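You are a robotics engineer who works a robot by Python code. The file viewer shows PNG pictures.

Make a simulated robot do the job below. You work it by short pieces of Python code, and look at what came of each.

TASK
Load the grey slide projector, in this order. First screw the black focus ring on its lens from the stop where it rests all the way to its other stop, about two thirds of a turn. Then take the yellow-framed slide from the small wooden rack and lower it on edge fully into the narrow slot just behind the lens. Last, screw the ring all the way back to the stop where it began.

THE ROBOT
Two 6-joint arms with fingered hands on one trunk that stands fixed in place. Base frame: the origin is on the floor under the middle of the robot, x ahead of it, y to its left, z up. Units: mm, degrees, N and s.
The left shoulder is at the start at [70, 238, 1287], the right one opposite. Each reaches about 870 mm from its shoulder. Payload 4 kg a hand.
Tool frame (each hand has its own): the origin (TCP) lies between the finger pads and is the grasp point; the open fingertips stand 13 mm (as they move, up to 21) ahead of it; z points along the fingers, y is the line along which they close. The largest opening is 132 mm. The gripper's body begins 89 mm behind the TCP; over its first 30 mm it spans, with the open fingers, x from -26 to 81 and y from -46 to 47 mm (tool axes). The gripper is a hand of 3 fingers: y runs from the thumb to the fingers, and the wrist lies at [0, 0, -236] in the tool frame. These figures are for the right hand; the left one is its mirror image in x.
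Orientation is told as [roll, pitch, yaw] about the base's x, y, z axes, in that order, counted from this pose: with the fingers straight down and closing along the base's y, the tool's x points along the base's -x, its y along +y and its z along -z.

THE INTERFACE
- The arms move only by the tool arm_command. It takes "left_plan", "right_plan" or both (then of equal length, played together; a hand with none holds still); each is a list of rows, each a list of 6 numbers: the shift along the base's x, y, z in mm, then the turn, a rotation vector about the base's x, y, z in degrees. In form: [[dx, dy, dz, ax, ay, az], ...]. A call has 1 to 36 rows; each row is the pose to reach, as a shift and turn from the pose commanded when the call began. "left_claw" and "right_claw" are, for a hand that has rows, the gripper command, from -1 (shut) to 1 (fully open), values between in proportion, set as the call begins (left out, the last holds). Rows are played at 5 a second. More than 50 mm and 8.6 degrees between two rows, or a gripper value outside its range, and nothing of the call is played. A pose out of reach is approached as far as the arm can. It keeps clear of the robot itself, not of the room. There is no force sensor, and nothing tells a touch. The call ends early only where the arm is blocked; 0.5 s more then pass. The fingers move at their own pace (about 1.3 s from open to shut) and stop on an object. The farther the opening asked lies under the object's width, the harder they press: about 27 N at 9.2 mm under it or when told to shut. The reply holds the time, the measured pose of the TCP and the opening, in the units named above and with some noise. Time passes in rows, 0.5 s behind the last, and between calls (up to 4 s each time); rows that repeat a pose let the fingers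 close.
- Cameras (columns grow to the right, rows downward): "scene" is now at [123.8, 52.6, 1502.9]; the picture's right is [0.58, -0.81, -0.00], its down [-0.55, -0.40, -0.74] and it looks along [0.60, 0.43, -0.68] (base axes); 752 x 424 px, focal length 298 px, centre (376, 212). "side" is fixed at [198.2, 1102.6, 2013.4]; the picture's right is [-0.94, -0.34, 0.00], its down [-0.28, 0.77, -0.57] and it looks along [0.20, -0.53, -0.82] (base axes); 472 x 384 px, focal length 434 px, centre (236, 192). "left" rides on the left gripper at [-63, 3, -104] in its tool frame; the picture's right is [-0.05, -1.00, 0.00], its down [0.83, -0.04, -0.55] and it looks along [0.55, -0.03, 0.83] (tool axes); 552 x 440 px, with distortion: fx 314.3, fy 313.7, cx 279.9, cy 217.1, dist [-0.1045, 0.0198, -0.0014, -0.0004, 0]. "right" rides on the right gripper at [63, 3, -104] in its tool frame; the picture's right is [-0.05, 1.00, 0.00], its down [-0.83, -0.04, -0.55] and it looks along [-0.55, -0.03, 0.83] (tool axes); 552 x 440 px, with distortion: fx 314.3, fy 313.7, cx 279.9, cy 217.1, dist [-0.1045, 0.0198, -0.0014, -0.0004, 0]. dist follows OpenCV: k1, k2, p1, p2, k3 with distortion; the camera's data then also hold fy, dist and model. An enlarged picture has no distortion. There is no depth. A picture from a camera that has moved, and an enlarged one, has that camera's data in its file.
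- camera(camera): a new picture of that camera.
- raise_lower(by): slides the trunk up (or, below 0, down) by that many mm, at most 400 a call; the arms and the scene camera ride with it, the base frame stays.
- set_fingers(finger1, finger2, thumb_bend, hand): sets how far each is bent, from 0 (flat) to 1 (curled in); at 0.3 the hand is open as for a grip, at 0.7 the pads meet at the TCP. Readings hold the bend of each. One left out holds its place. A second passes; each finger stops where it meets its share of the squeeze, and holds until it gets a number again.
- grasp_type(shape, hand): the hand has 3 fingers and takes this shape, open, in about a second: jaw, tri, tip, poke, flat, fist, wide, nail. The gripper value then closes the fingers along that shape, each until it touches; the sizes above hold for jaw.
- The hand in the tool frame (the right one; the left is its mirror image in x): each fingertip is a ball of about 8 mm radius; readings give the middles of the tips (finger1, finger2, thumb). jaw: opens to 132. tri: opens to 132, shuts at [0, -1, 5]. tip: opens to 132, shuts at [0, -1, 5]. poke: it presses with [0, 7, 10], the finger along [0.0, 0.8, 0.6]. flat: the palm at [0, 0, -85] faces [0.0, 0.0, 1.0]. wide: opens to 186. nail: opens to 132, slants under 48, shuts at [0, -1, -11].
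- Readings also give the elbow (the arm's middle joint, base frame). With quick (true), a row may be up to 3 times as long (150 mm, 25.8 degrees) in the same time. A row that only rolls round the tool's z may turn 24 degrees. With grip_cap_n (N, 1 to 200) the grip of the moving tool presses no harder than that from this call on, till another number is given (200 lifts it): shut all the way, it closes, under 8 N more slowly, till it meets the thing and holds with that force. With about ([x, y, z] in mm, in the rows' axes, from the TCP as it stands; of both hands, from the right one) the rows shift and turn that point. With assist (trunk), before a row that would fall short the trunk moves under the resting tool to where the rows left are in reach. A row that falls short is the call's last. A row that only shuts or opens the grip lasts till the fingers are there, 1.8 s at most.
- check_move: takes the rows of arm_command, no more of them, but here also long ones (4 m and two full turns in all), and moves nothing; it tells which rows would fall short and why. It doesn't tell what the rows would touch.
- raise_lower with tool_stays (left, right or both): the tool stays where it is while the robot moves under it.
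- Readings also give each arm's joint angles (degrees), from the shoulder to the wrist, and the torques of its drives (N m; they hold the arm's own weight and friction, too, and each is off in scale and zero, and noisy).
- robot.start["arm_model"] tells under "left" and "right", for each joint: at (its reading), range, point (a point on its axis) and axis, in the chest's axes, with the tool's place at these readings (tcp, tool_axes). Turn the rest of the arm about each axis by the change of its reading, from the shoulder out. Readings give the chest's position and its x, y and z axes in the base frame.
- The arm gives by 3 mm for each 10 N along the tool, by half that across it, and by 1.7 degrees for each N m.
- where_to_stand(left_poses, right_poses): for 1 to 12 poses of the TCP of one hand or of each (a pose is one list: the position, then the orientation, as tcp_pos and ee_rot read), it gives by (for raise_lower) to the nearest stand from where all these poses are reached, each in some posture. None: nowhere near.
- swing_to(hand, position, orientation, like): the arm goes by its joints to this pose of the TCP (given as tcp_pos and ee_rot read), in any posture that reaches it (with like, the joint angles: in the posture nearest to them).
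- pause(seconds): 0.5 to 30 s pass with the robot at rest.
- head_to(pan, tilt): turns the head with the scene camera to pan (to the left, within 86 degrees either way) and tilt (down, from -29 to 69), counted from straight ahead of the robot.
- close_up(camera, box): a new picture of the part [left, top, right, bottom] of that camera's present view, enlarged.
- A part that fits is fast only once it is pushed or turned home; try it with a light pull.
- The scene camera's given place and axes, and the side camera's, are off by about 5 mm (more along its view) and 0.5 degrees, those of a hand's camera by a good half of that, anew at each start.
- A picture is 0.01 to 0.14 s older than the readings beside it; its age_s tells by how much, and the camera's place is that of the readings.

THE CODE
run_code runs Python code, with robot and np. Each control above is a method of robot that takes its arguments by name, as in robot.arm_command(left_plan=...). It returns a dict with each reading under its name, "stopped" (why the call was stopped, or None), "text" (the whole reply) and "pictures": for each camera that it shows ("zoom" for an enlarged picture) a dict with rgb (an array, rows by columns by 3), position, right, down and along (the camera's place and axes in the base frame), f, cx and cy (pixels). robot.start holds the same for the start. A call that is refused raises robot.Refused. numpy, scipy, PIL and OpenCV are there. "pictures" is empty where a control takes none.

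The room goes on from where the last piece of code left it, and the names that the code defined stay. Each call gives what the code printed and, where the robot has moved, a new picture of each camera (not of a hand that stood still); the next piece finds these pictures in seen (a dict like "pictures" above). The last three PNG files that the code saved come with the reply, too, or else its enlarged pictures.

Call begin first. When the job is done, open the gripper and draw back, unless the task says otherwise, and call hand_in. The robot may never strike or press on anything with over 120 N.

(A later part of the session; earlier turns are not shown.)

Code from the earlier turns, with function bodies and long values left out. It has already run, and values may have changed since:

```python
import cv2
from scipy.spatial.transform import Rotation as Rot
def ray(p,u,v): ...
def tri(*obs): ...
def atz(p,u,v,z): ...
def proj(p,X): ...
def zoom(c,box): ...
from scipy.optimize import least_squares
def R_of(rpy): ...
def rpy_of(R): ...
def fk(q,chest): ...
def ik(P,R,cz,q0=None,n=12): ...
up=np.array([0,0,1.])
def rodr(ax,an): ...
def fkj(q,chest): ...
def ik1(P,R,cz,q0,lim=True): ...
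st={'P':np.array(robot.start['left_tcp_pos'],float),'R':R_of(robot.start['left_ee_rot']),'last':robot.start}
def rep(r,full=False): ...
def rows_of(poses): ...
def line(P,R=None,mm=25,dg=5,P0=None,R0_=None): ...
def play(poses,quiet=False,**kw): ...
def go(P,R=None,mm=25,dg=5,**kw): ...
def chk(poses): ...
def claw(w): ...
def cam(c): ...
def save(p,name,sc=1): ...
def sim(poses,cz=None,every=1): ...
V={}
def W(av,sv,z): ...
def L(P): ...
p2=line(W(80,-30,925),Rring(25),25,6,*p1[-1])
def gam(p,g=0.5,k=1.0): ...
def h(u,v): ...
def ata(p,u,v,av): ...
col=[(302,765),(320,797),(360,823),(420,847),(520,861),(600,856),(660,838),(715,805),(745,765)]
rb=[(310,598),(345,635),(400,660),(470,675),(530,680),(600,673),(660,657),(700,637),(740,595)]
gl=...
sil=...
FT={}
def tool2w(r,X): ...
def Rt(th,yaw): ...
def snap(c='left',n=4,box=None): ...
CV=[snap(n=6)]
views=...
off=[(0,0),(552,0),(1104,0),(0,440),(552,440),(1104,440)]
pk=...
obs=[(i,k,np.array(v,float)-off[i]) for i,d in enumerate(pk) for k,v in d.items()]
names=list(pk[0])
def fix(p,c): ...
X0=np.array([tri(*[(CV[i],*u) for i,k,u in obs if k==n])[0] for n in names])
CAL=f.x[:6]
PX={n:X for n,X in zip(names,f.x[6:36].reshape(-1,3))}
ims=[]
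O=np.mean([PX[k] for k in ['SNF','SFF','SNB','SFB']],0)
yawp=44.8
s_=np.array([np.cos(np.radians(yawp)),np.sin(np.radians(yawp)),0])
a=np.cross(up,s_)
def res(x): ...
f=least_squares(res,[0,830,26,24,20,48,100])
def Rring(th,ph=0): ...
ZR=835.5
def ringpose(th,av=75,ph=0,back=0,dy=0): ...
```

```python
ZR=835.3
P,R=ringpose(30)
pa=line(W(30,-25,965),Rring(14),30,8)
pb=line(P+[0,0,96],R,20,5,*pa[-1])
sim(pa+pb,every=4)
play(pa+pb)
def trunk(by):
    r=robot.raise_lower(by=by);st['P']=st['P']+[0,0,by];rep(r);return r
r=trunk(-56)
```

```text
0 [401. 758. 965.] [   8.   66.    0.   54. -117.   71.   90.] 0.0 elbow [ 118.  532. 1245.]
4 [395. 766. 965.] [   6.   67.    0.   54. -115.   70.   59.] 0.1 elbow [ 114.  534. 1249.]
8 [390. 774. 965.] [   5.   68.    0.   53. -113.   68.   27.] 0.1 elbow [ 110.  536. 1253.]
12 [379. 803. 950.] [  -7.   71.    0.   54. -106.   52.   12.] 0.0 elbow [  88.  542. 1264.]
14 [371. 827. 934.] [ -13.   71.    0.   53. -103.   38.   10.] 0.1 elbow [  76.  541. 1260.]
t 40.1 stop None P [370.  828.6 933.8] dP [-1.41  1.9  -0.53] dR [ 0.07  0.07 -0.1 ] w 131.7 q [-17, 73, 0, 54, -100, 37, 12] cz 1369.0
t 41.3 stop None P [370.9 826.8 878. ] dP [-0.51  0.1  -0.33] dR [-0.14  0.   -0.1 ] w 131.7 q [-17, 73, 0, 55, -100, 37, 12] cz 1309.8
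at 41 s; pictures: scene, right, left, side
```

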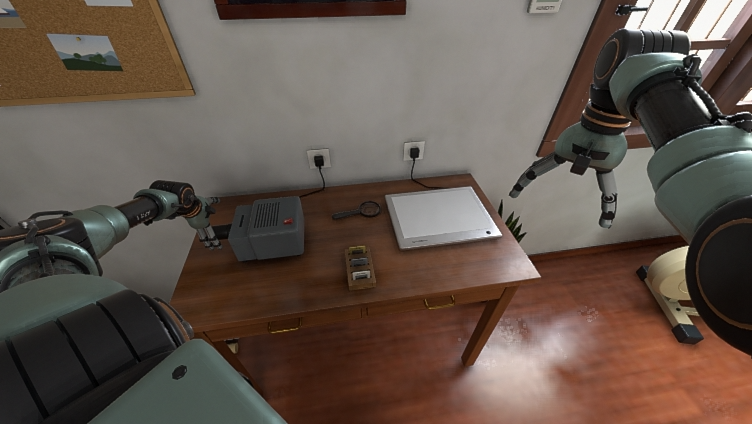

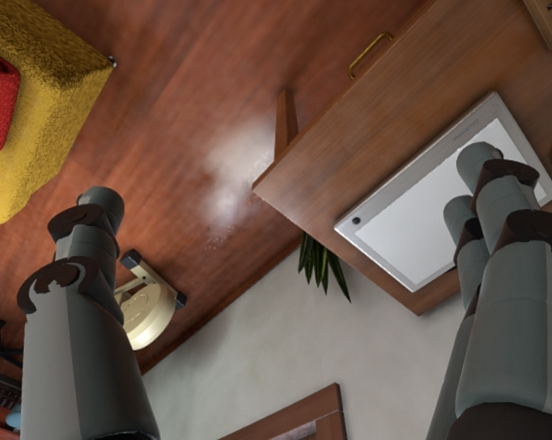

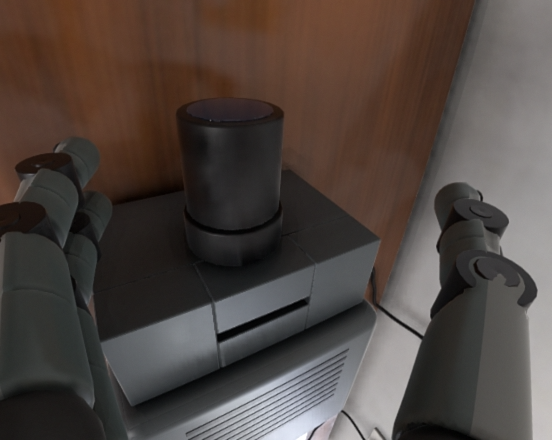

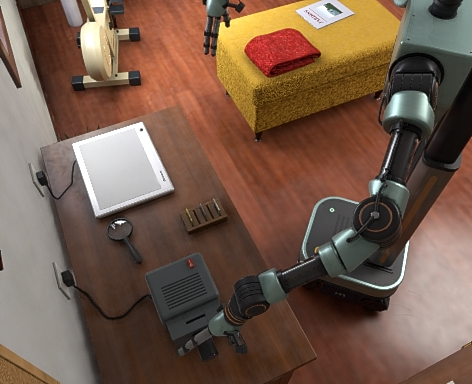

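```python
r=trunk(-40)
play([ringpose(30)]*2,left_claw=claw(84))
def circ(av,r,n=60): return [W(av,r*np.cos(t),ZR+r*np.sin(t)) for t in np.linspace(0,2*np.pi,n)]
def overlay(p,pts,sc=2,g=.6,col=(0,255,0)):
    im=cv2.resize(gam(p,g,1.1),None,fx=sc,fy=sc,interpolation=cv2.INTER_CUBIC);q=fix(p,CAL)
    for X in pts:
        u=(proj(q,X)+.5)*sc-.5;cv2.circle(im,(int(round(u[0])),int(round(u[1]))),1,col,-1)
    return im
RB=[150,85,400,335]
V['r0']=zoom('left',RB);V['r0f']=cam('left')
save(overlay(V['r0'],circ(98,24)+circ(48.5,24)+circ(27.4,26)+circ(98.7,19)+list(PX.values())),'a.png')
V['side0']=zoom('side',[140,280,240,370])
```

```text
t 42.5 stop None P [370.7 827.7 839.6] dP [-0.71  1.    1.27] dR [-0.07  0.07 -0.2 ] w 131.7 q [-16, 73, 0, 54, -101, 37, 12] cz 1272.5
t 44.3 stop None P [370.3 826.9 838.1] dP [-1.11  0.2  -0.23] dR [-0.07  0.21 -0.1 ] w 84.1 q [-16, 72, 0, 54, -101, 37, 11] cz 1272.4
at 44 s; pictures: scene, right, left, side, a.png
```

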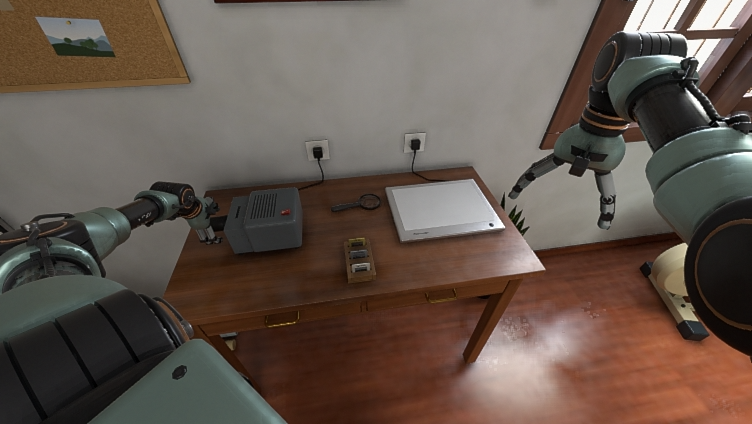

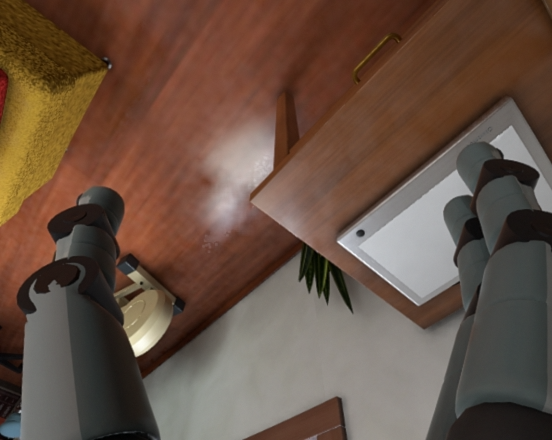

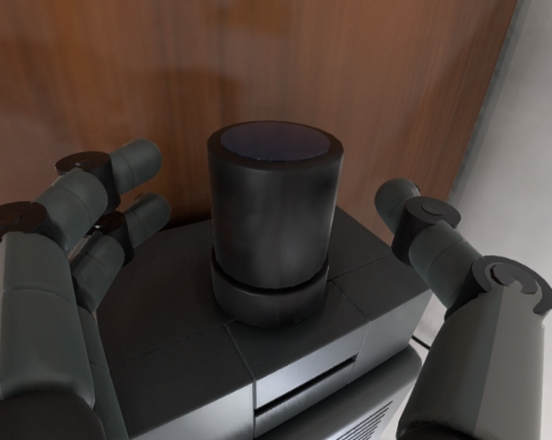

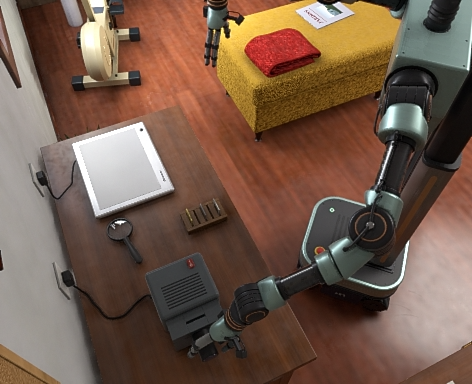

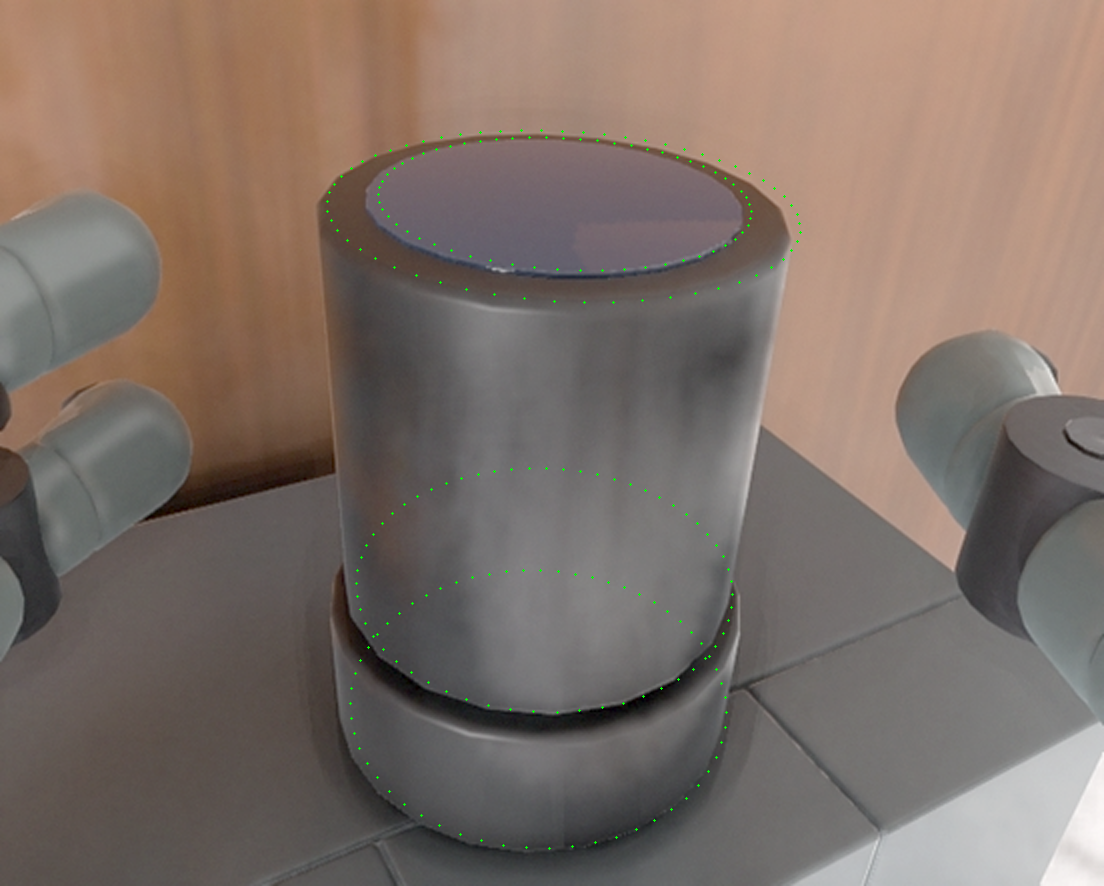

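```python
GB=[205,235,345,347];FB=[200,105,350,225]
G=[(zoom('left',GB),zoom('left',FB))]
def arc(t0,t1,av0=75,av1=None,step=3):
    av1=av0 if av1 is None else av1
    n=int(np.ceil(abs(t1-t0)/step));return [ringpose(t0+(t1-t0)*k/n,av0+(av1-av0)*k/n) for k in range(1,n+1)]
chk(arc(30,45)+arc(45,17))
play(arc(30,45))
r=play([ringpose(45)]*3,left_claw=claw(30),grip_cap_n=10)
print(r['left_fingertips'],r['left_bend'],r['left_joint torques'])
V['g45']=zoom('left',RB);save(gam(V['g45'],.6,1.1),'a.png',2)
```

```text
every row is in reach
left fingertips at the last pose, as now bent (base frame): [[331.0, 804.0, 819.0], [348.0, 787.0, 819.0], [406.0, 862.0, 850.0]]
t 46.4 stop None P [369.9 825.4 838.9] dP [-0.99 -0.78  1.13] dR [-0.07  0.07 -0.1 ] w 84.5 q [-38, 78, 0, 65, -136, 12, 62] cz 1272.4
t 48.2 stop None P [369.1 827.3 837.8] dP [-1.79  1.12  0.03] dR [-0.07  0.07 -0.1 ] w 41.9 q [-38, 78, 0, 65, -135, 12, 62] cz 1272.4
[[-11.6, 27.9, 5.2], [11.8, 28.3, 6.1], [-0.6, -31.7, 5.0]] [0.58, 0.58, 0.57] [6.5, 13.65, 0.1, -1.77, -0.35, -0.36, -0.04]
at 48 s; pictures: scene, left, side, a.png
```

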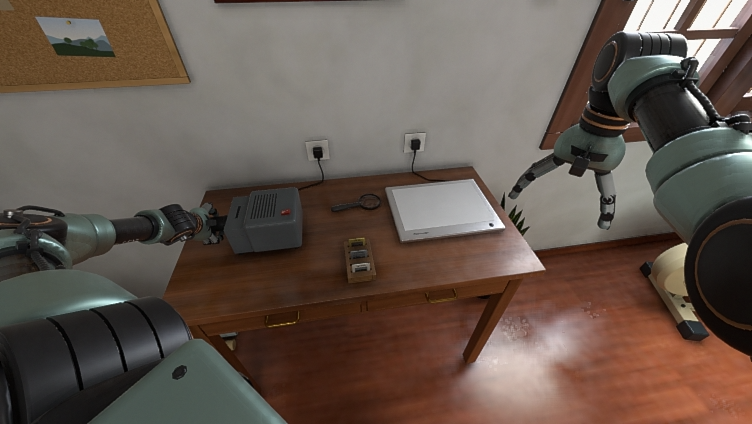

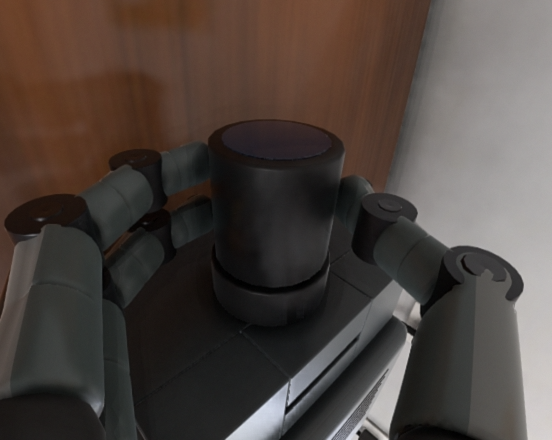

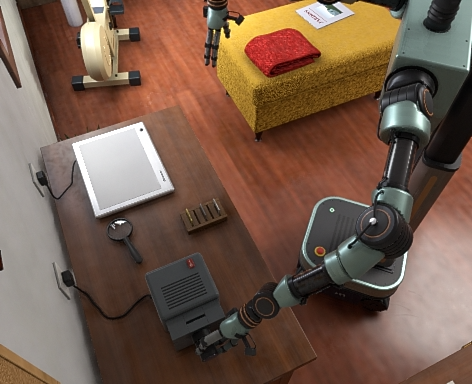

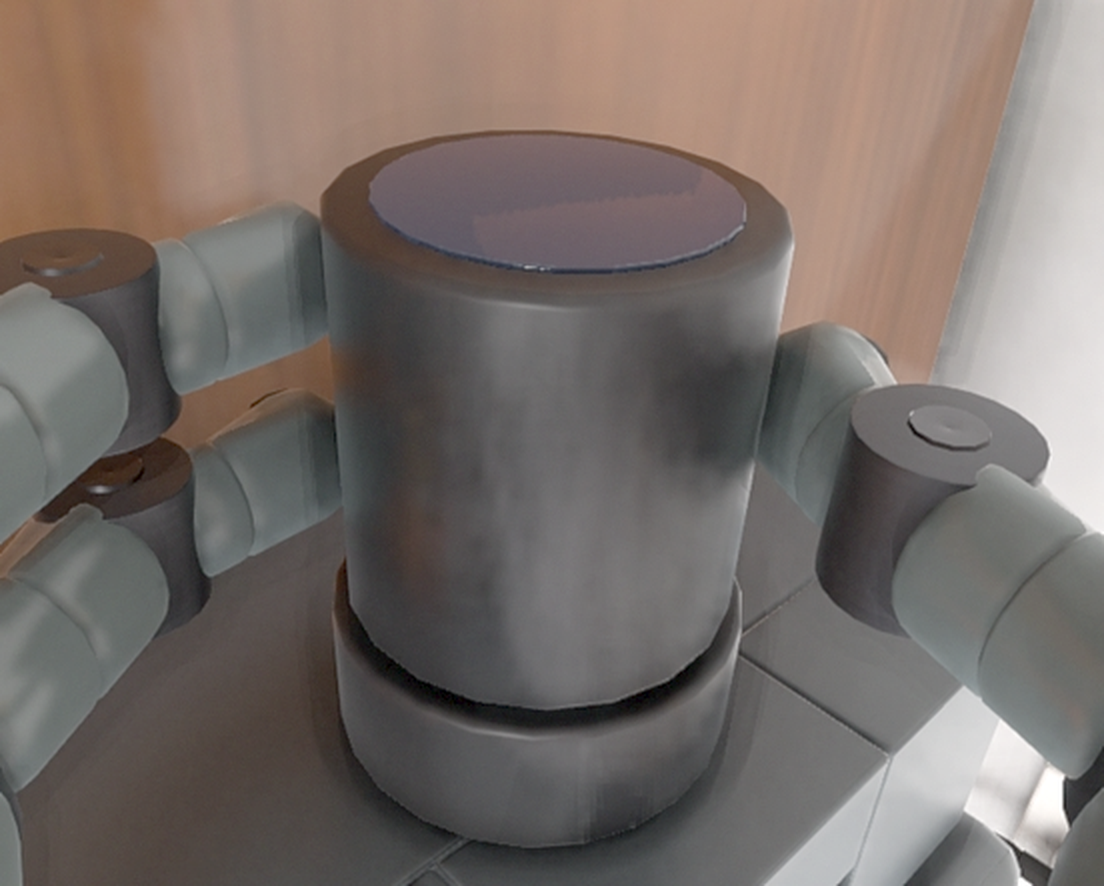

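```python
ims=[(zoom('left',GB),zoom('left',FB))]
for t0,t1 in [(45,38),(38,31),(31,24),(24,17)]:
    r=play(arc(t0,t1,step=2.4));print(r['left_fingertips'],r['left_joint torques'])
    ims.append((zoom('left',GB),zoom('left',FB)))
save(np.vstack([np.hstack([gam(i[k],.55,1.2) for i in ims[j:j+3]]+([np.zeros((440,552,3),np.uint8)] if j==3 else [])) for j in (0,3) for k in (1,0)]),'a.png')
```

```text
t 49.4 stop None P [369.3 827.4 838.3] dP [-1.82  0.99  0.24] dR [-0.14  0.14  0.1 ] w 41.5 q [-31, 77, 0, 62, -105, 21, 28] cz 1272.4
[[-12.2, 29.0, 5.6], [11.8, 28.3, 6.1], [-0.6, -31.7, 5.0]] [5.83, 14.22, 0.14, -1.17, -0.29, -0.61, 0.02]
t 50.9 stop None P [370.4 826.2 837.8] dP [-0.97 -0.46 -0.5 ] dR [-0.14  0.14 -0.1 ] w 41.2 q [-19, 73, 0, 56, -100, 35, 13] cz 1272.4
[[-12.2, 29.0, 5.6], [11.8, 28.3, 6.1], [-0.6, -31.7, 5.0]] [5.26, 15.71, 0.28, 0.65, 0.09, -0.32, -0.01]
t 51.9 stop None P [370.9 826.7 838.1] dP [-0.74 -0.23 -0.4 ] dR [-0.07  0.07 -0.1 ] w 41.2 q [-2, 68, 0, 46, -106, 49, 4] cz 1272.5
[[-12.2, 29.0, 5.6], [11.8, 28.3, 6.1], [-0.6, -31.7, 5.0]] [7.36, 16.41, 0.05, 1.88, 0.23, -0.6, 0.06]
t 52.9 stop None P [370.8 827.8 840.1] dP [-1.12  0.59  1.45] dR [-0.21  0.21  0.  ] w 41.1 q [20, 63, 0, 30, -120, 62, -8] cz 1272.4
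[[-12.2, 29.0, 5.6], [11.8, 28.3, 6.1], [-0.2, -31.4, 4.1]] [11.14, 15.06, -0.09, 3.61, 0.12, -0.69, 0.05]
Traceback (most recent call last):
  File "code24", line 5, in <module>
    save(np.vstack([np.hstack([gam(i[k],.55,1.2) for i in ims[j:j+3]]+([np.zeros((440,552,3),np.uint8)] if j==3 else [])) for j in (0,3) for k in (1,0)]),'a.png')
                    ~~~~~~~~~^^^^^^^^^^^^^^^^^^^^^^^^^^^^^^^^^^^^^^^^^^^^^^^^^^^^^^^^^^^^^^^^^^^^^^^^^^^^^^^^^^^^^^^^^^^^
ValueError: all the input array dimensions except for the concatenation axis must match exactly, but along dimension 0, the array at index 0 has size 443 and the array at index 2 has size 440
at 53 s; pictures: scene, left, side, 118_zoom.png, 120_zoom.png, 121_zoom.png
```

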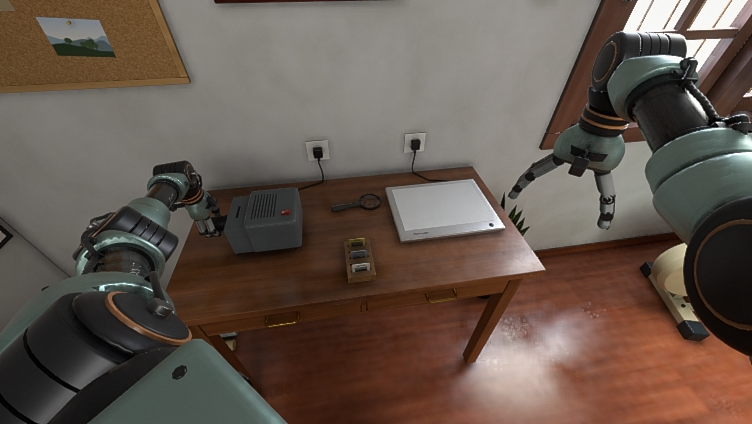

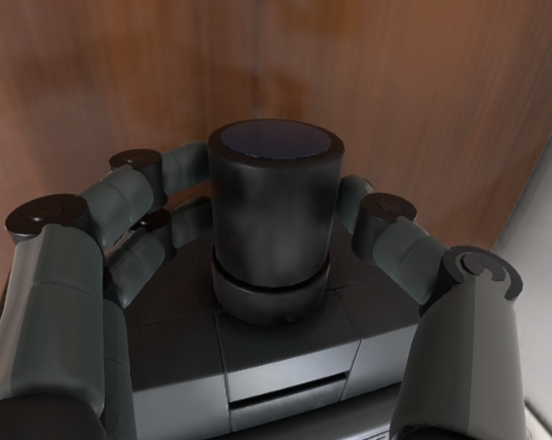

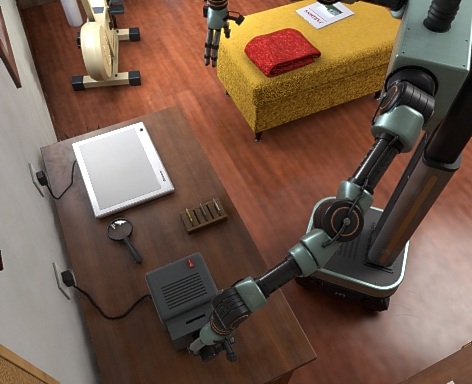

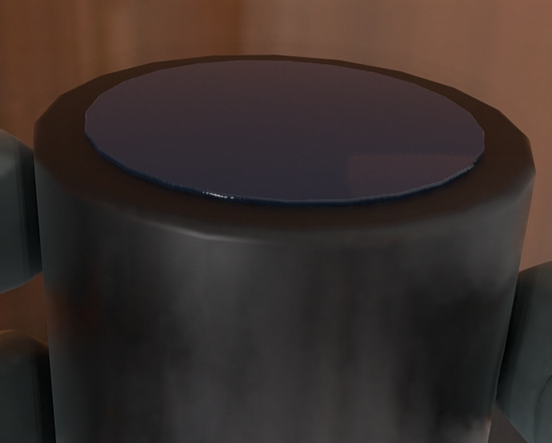

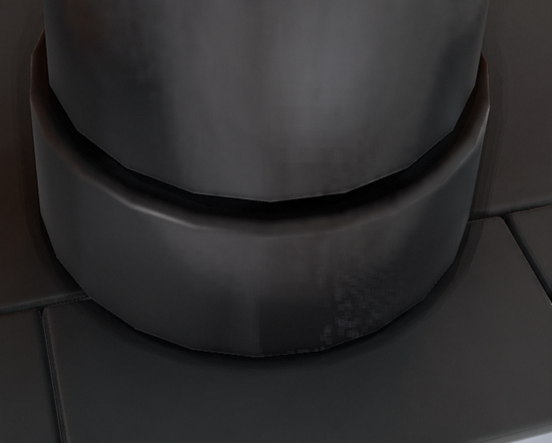

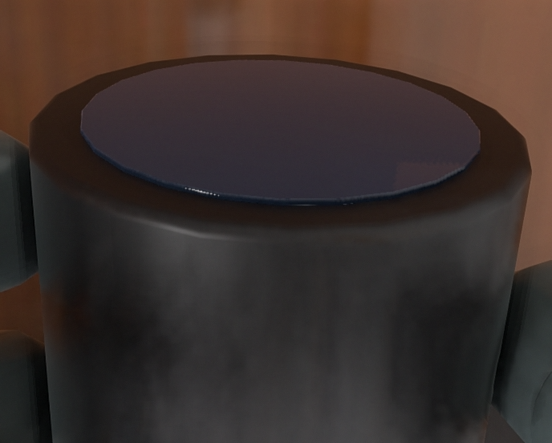

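```python
def crop(p,y0,y1,g=.5,k=1.3,sc=1.5): return cv2.resize(gam(p,g,k)[y0:y1],None,fx=sc,fy=sc,interpolation=cv2.INTER_CUBIC)
save(np.vstack([np.hstack([crop(i[1],35,235),crop(i[0],60,260)]) for i in ims]),'a.png')
```

```text
at 53 s; pictures: a.png
```

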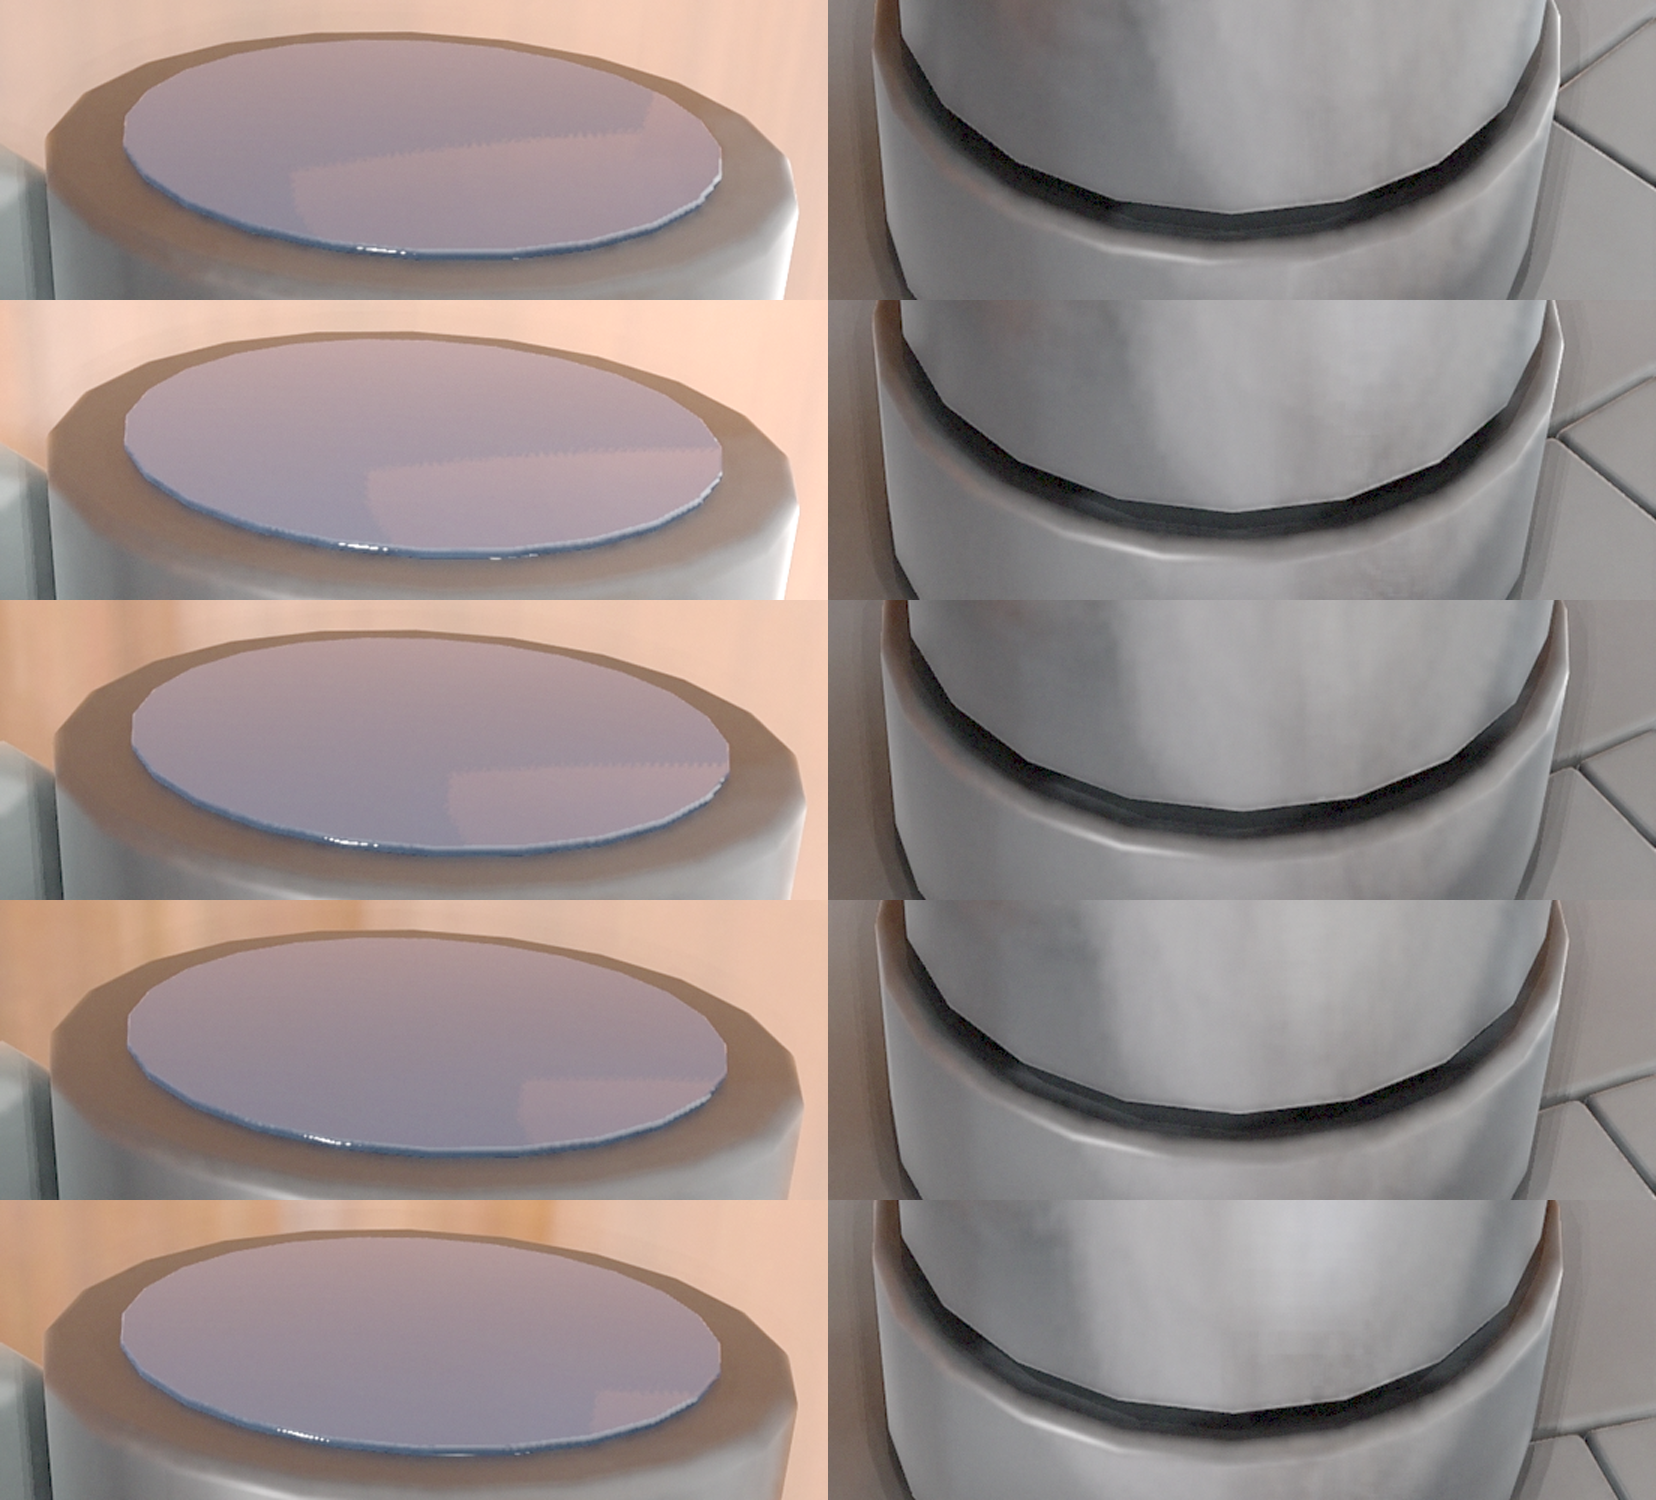

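```python
from scipy.ndimage import gaussian_filter
def gauge(p,dbg=False):
    g=gaussian_filter((p['rgb'].astype(float).mean(2)/255)**.5,1.0)
    dy=np.gradient(g,axis=0);q=fix(p,CAL)
    # coarse: best vertical/horizontal shift of the modelled back edge
    ts=np.radians(np.linspace(-58,58,117));cz=np.array(q['position']);tc=np.arctan2(L(cz)[1],cz[2]-ZR)
    U=np.array([proj(q,W(48.5,24*np.sin(tc+t),ZR+24*np.cos(tc+t))) for t in ts])
    best=max((( -dy[np.clip((U[:,1]+dv).round().astype(int),0,g.shape[0]-1),np.clip((U[:,0]+du).round().astype(int),0,551)]).mean(),du,dv) for du in range(-30,31,2) for dv in range(-70,25))
    U=U+best[1:];pts=[]
    for u in range(int(U[:,0].min()),int(U[:,0].max())):
        o=np.argsort(U[:,0]);v0=int(round(np.interp(u,U[o,0],U[o,1])));seg=-dy[v0-6:v0+7,u];k=int(np.argmax(seg))
        if 0<k<12:
            d=(seg[k-1]-seg[k+1])/(2*(seg[k-1]-2*seg[k]+seg[k+1]));pts.append((u,v0-6+k+d))
    pts=np.array(pts);X=np.array([ata(q,u,v,48.5)[1:] for u,v in pts])
    def rs(x):
        d=X-x[:2];t=np.arctan2(d[:,0],d[:,1]);w=np.radians(18);tt=(t-x[3])%w-w/2
        return np.hypot(*d.T)-x[2]*np.cos(w/2)/np.cos(tt)
    fs=[least_squares(rs,[0,ZR,24,np.radians(p0)],loss='soft_l1',f_scale=.05) for p0 in (0,6,12)]
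    f=min(fs,key=lambda f:f.cost)
    # gap: centre columns, ring edge to the collar's front rim
    m=np.abs(pts[:,0]-pts[np.argmax(pts[:,1]),0])<30
    prof=np.mean([np.interp(v+np.arange(-5,100,.25),np.arange(g.shape[0]),g[:,int(u)]) for u,v in pts[m]],0)
    gp=np.gradient(gaussian_filter(prof,4));k=np.argmax(gp[40:])+40
    return round(np.degrees(f.x[3])%18,1),round(k*.25-5,1),round(float(np.sqrt(np.mean(f.fun**2))),3),f.x[:3].round(1)
print(gauge(G[0][0]))
for i in ims: print(gauge(i[0]))
```

```text
(np.float64(11.9), np.float64(19.5), 0.022, array([ -0.9, 835. ,  24.3]))
(np.float64(11.8), np.float64(20.0), 0.017, array([  0.4, 836.2,  24.4]))
(np.float64(0.9), np.float64(19.8), 0.017, array([  1.9, 834.6,  24.6]))
(np.float64(8.2), np.float64(20.0), 0.022, array([  0.7, 833.3,  24.7]))
(np.float64(15.1), np.float64(19.5), 0.021, array([ -0.1, 834.3,  24.4]))
(np.float64(4.3), np.float64(19.5), 0.018, array([  0.4, 833.6,  24.5]))
at 53 s; pictures: none, as the robot has not moved
```

```python
ring={'ang':28.5,'ph':4.3,'th':17,'av':75,'log':[]}
def read(exp,tag):
    p=zoom('left',GB);ph,gap,rms,c=gauge(p)
    d=(ph-ring['ph']-exp/2+9)%18-9+exp/2
    ring['ang']+=d;ring['ph']=ph;ring['log'].append((tag,ring['ang'],p))
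    print(f"  {tag} th {ring['th']} exp {exp:+.1f} got {d:+.1f} total {ring['ang']:.1f} gap {gap} rms {rms} c {c} w {st['last']['left_width']}")
    return d
def to_th(t,step=3,**kw):
    r=play(arc(ring['th'],t,ring['av'],step=step) if t!=ring['th'] else [ringpose(t,ring['av'])],quiet=True,**kw);ring['th']=t;return r
def hold(w,n=2,**kw): return play([(st['P'],st['R'])]*n,left_claw=claw(w),quiet=True,**kw)
def stroke(ts,cap=10):
    hold(72);to_th(ts[0],4);hold(30,3,grip_cap_n=cap);read(0,'grip')
    for t in ts[1:]:
        exp=ring['th']-t;to_th(t,2.4);d=read(exp,'turn')
        if abs(d-exp)>3: print('SLIP',st['last']['left_joint torques'],st['last']['left_fingertips']);return False
    return True
for k in range(3):
    if not stroke([45,35.5,26,17]): break
save(np.vstack([gam(G[0][0],.55,1.2),gam(ring['log'][-1][2],.55,1.2)]),'a.png',1.5)
```

```text
grip th 45 exp +0.0 got +0.0 total 28.5 gap 20.8 rms 0.017 c [  1.3 833.7  24.7] w 44.2
  turn th 35.5 exp +9.5 got +8.3 total 36.8 gap 20.2 rms 0.017 c [  0.5 834.5  24.5] w 43.6
  turn th 26 exp +9.5 got +9.5 total 46.3 gap 20.2 rms 0.017 c [  0.8 835.6  24.2] w 43.7
  turn th 17 exp +9.0 got +8.9 total 55.2 gap 19.5 rms 0.012 c [  0.5 835.2  24.3] w 43.7
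  grip th 45 exp +0.0 got +0.1 total 55.3 gap 20.0 rms 0.016 c [  1.3 834.   24.7] w 43.5
  turn th 35.5 exp +9.5 got +9.4 total 64.7 gap 20.0 rms 0.018 c [  0.3 834.4  24.6] w 43.5
  turn th 26 exp +9.5 got +9.7 total 74.4 gap 20.0 rms 0.019 c [  0.7 834.3  24.7] w 43.5
  turn th 17 exp +9.0 got +9.1 total 83.5 gap 19.8 rms 0.018 c [  0.3 834.5  24.5] w 43.5
  grip th 45 exp +0.0 got -0.4 total 83.1 gap 20.5 rms 0.018 c [  0.8 833.2  24.7] w 42.9
  turn th 35.5 exp +9.5 got +8.8 total 91.9 gap 20.2 rms 0.016 c [  1.3 833.9  24.5] w 42.9
  turn th 26 exp +9.5 got +9.1 total 101.0 gap 20.5 rms 0.019 c [  1.1 833.3  24.6] w 42.9
  turn th 17 exp +9.0 got +8.8 total 109.8 gap 19.8 rms 0.012 c [  1.3 833.6  24.4] w 42.9
at 78 s; pictures: scene, side, a.png
```

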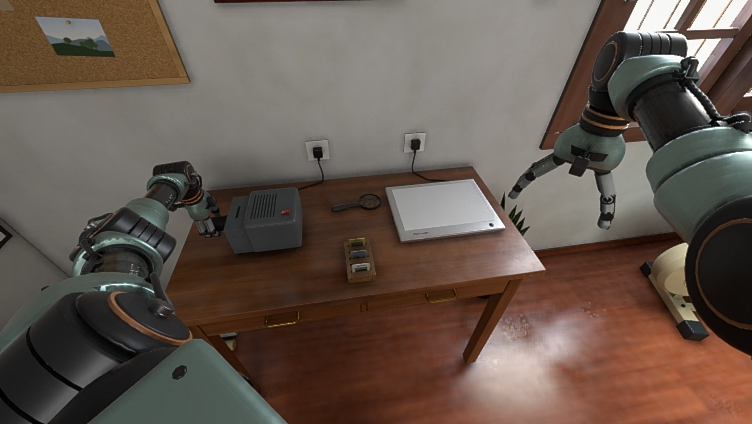

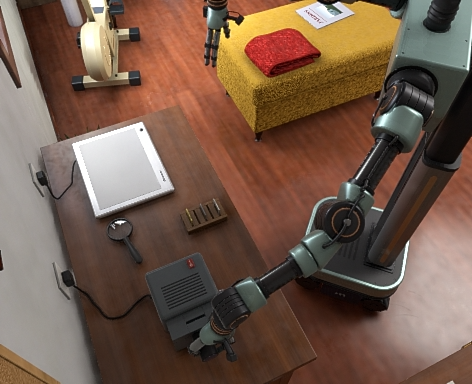

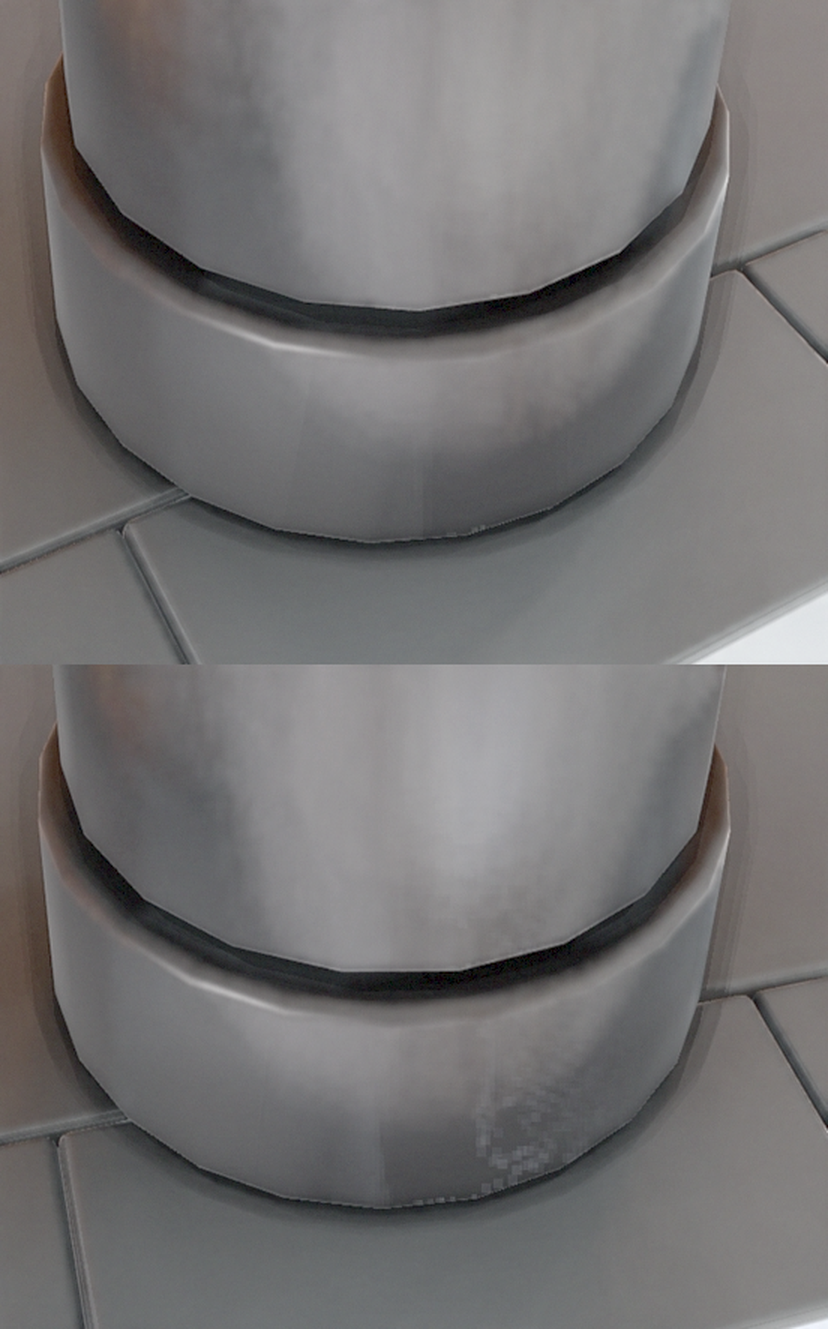

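```python
for k in range(4):
    if not stroke([45,35.5,26,17]): break
rep(st['last'])
```

```text
grip th 45 exp +0.0 got -0.2 total 109.6 gap 20.0 rms 0.019 c [  0.3 835.6  24.5] w 43.7
  turn th 35.5 exp +9.5 got +9.9 total 119.5 gap 20.2 rms 0.017 c [  0.  835.1  24.4] w 43.3
  turn th 26 exp +9.5 got +9.3 total 128.8 gap 19.5 rms 0.018 c [  1.1 833.9  24.4] w 43.2
  turn th 17 exp +9.0 got +9.4 total 138.2 gap 19.5 rms 0.016 c [  0.9 834.7  24.4] w 43.3
  grip th 45 exp +0.0 got -0.5 total 137.7 gap 30.5 rms 0.014 c [ -0.  833.6  24.5] w 43.9
  turn th 35.5 exp +9.5 got +8.8 total 146.5 gap 20.2 rms 0.017 c [  0.8 834.8  24.5] w 43.8
  turn th 26 exp +9.5 got +9.0 total 155.5 gap 20.0 rms 0.016 c [ -0.2 834.8  24.4] w 43.7
  turn th 17 exp +9.0 got +8.6 total 164.1 gap 19.8 rms 0.012 c [  1.9 834.8  24.6] w 43.8
  grip th 45 exp +0.0 got +0.0 total 164.1 gap 20.0 rms 0.016 c [  0.6 833.7  24.5] w 43.5
  turn th 35.5 exp +9.5 got +9.2 total 173.3 gap 20.0 rms 0.02 c [  0.4 834.8  24.5] w 42.9
  turn th 26 exp +9.5 got +9.7 total 183.0 gap 19.8 rms 0.021 c [  0.8 833.9  24.7] w 42.9
  turn th 17 exp +9.0 got +9.1 total 192.1 gap 19.2 rms 0.018 c [  0.6 835.   24.5] w 42.9
  grip th 45 exp +0.0 got +0.3 total 192.4 gap 30.8 rms 0.017 c [  0.8 834.8  24.4] w 43.1
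  turn th 35.5 exp +9.5 got +8.6 total 201.0 gap 20.0 rms 0.018 c [ -0.4 834.5  24.5] w 43.1
  turn th 26 exp +9.5 got +9.5 total 210.5 gap 20.2 rms 0.017 c [ -1.1 834.5  24.4] w 43.3
  turn th 17 exp +9.0 got +8.5 total 219.0 gap 19.8 rms 0.014 c [  1.3 833.9  24.5] w 43.0
t 111.7 stop None P [371.9 827.8 838.1] dP [-0.02  0.59 -0.55] dR [ 0.    0.14 -0.1 ] w 43.0 q [19, 63, 0, 31, -119, 62, -7] cz 1272.7
at 112 s; pictures: scene, side, 189_zoom.png, 191_zoom.png, 193_zoom.png
```

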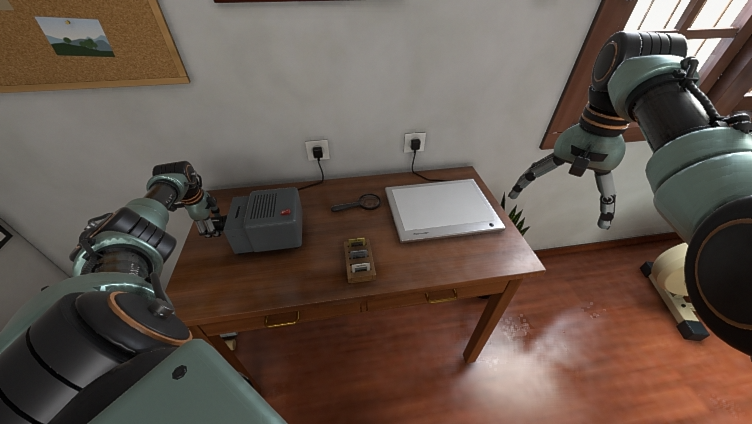

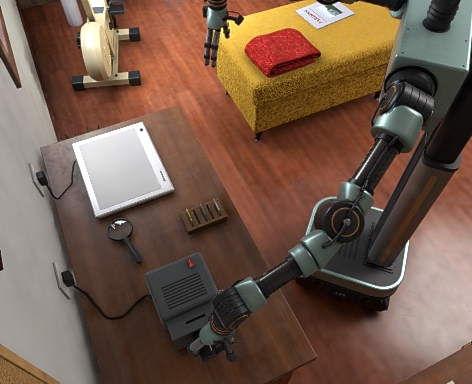

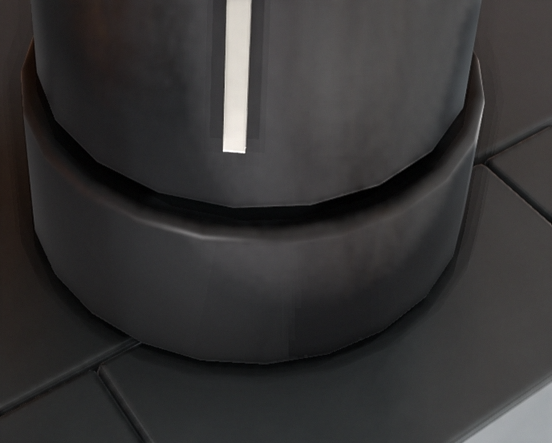

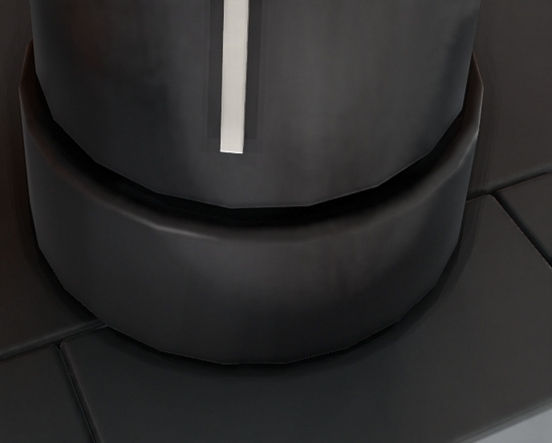

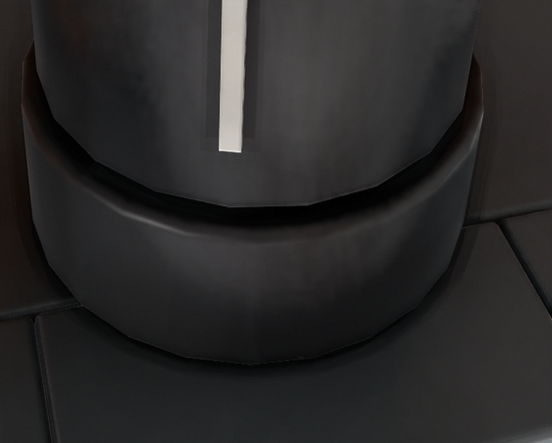

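```python
stroke([45,37,29,25,21,17]);rep(st['last']);print(st['last']['left_joint torques'])
save(gam(cam('left'),.7),'a.png',2)
```

```text
grip th 45 exp +0.0 got -0.2 total 218.8 gap 20.0 rms 0.018 c [  2.4 833.6  24.6] w 43.4
  turn th 37 exp +8.0 got +7.9 total 226.7 gap 20.2 rms 0.019 c [  0.7 833.6  24.4] w 43.6
  turn th 29 exp +8.0 got +7.9 total 234.6 gap 19.8 rms 0.021 c [  0.7 834.8  24.4] w 43.6
  turn th 25 exp +4.0 got +4.2 total 238.8 gap 19.8 rms 0.022 c [ -0.1 835.8  24.4] w 43.7
  turn th 21 exp +4.0 got +1.3 total 240.1 gap 19.8 rms 0.023 c [  0.3 833.1  24.5] w 43.7
  turn th 17 exp +4.0 got +0.1 total 240.2 gap 19.8 rms 0.017 c [  0.2 835.4  24.4] w 42.9
SLIP [9.09, 15.82, 0.14, 2.65, -0.47, -0.04, -0.02] [[-11.7, 30.8, 6.5], [11.7, 29.8, 6.2], [-0.7, -29.2, 3.9]]
t 121.5 stop None P [372.6 828.7 838.3] dP [ 0.68  1.49 -0.35] dR [ 0.49 -0.07 -0.  ] w 42.9 q [19, 63, 0, 32, -119, 61, -6] cz 1271.3
[9.09, 15.82, 0.14, 2.65, -0.47, -0.04, -0.02]
at 122 s; pictures: scene, side, a.png
```

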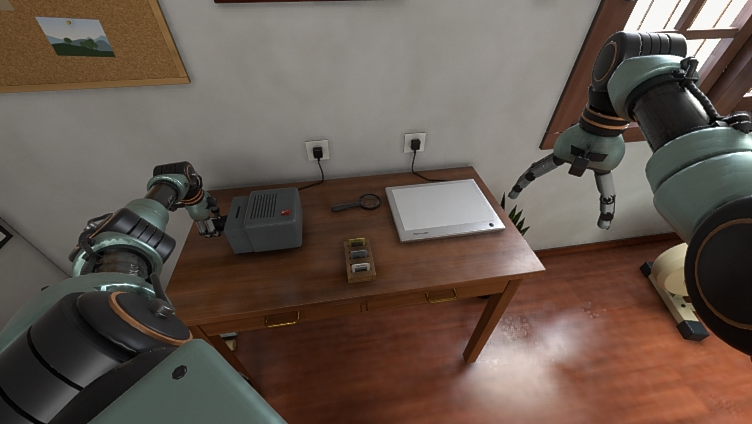

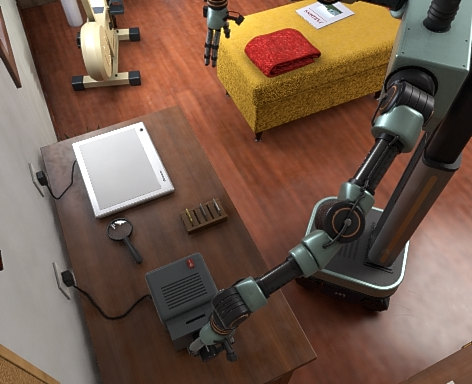

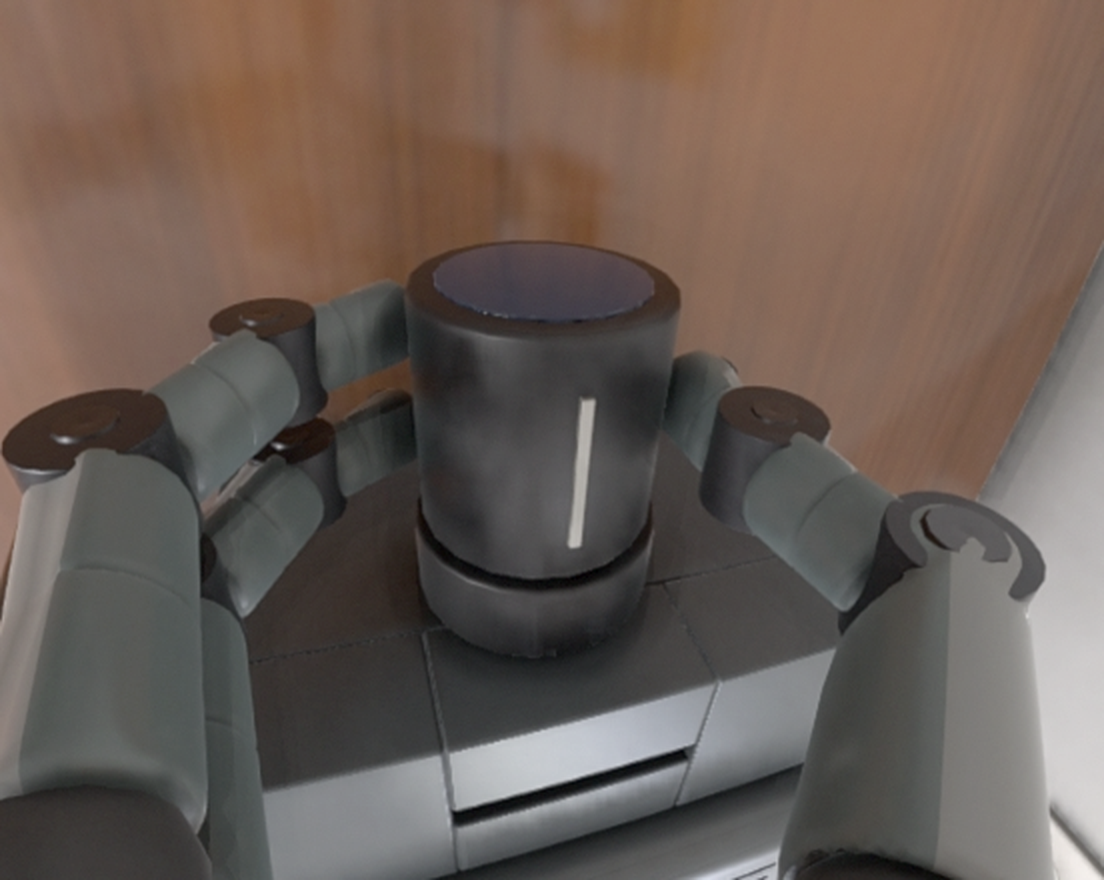

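```python
hold(110,3);read(0,'open')
to_th(27,4);read(0,'open')
r=trunk(96)
V['after1']=cam('left')
save(overlay(V['after1'],circ(98,24)+list(PX.values()),g=.7),'a.png')
```

```text
open th 17 exp +0.0 got +0.0 total 240.2 gap 19.8 rms 0.017 c [ -0.3 834.   24.4] w 107.7
  open th 27 exp +0.0 got -0.1 total 240.1 gap 19.5 rms 0.02 c [  0.7 833.6  24.5] w 107.7
t 126.6 stop None P [371.1 827.5 934.5] dP [-0.42  0.69  0.08] dR [ 0.14 -0.    0.1 ] w 107.7 q [-11, 71, 0, 52, -102, 43, 9] cz 1364.4
at 127 s; pictures: scene, right, left, side, a.png
```

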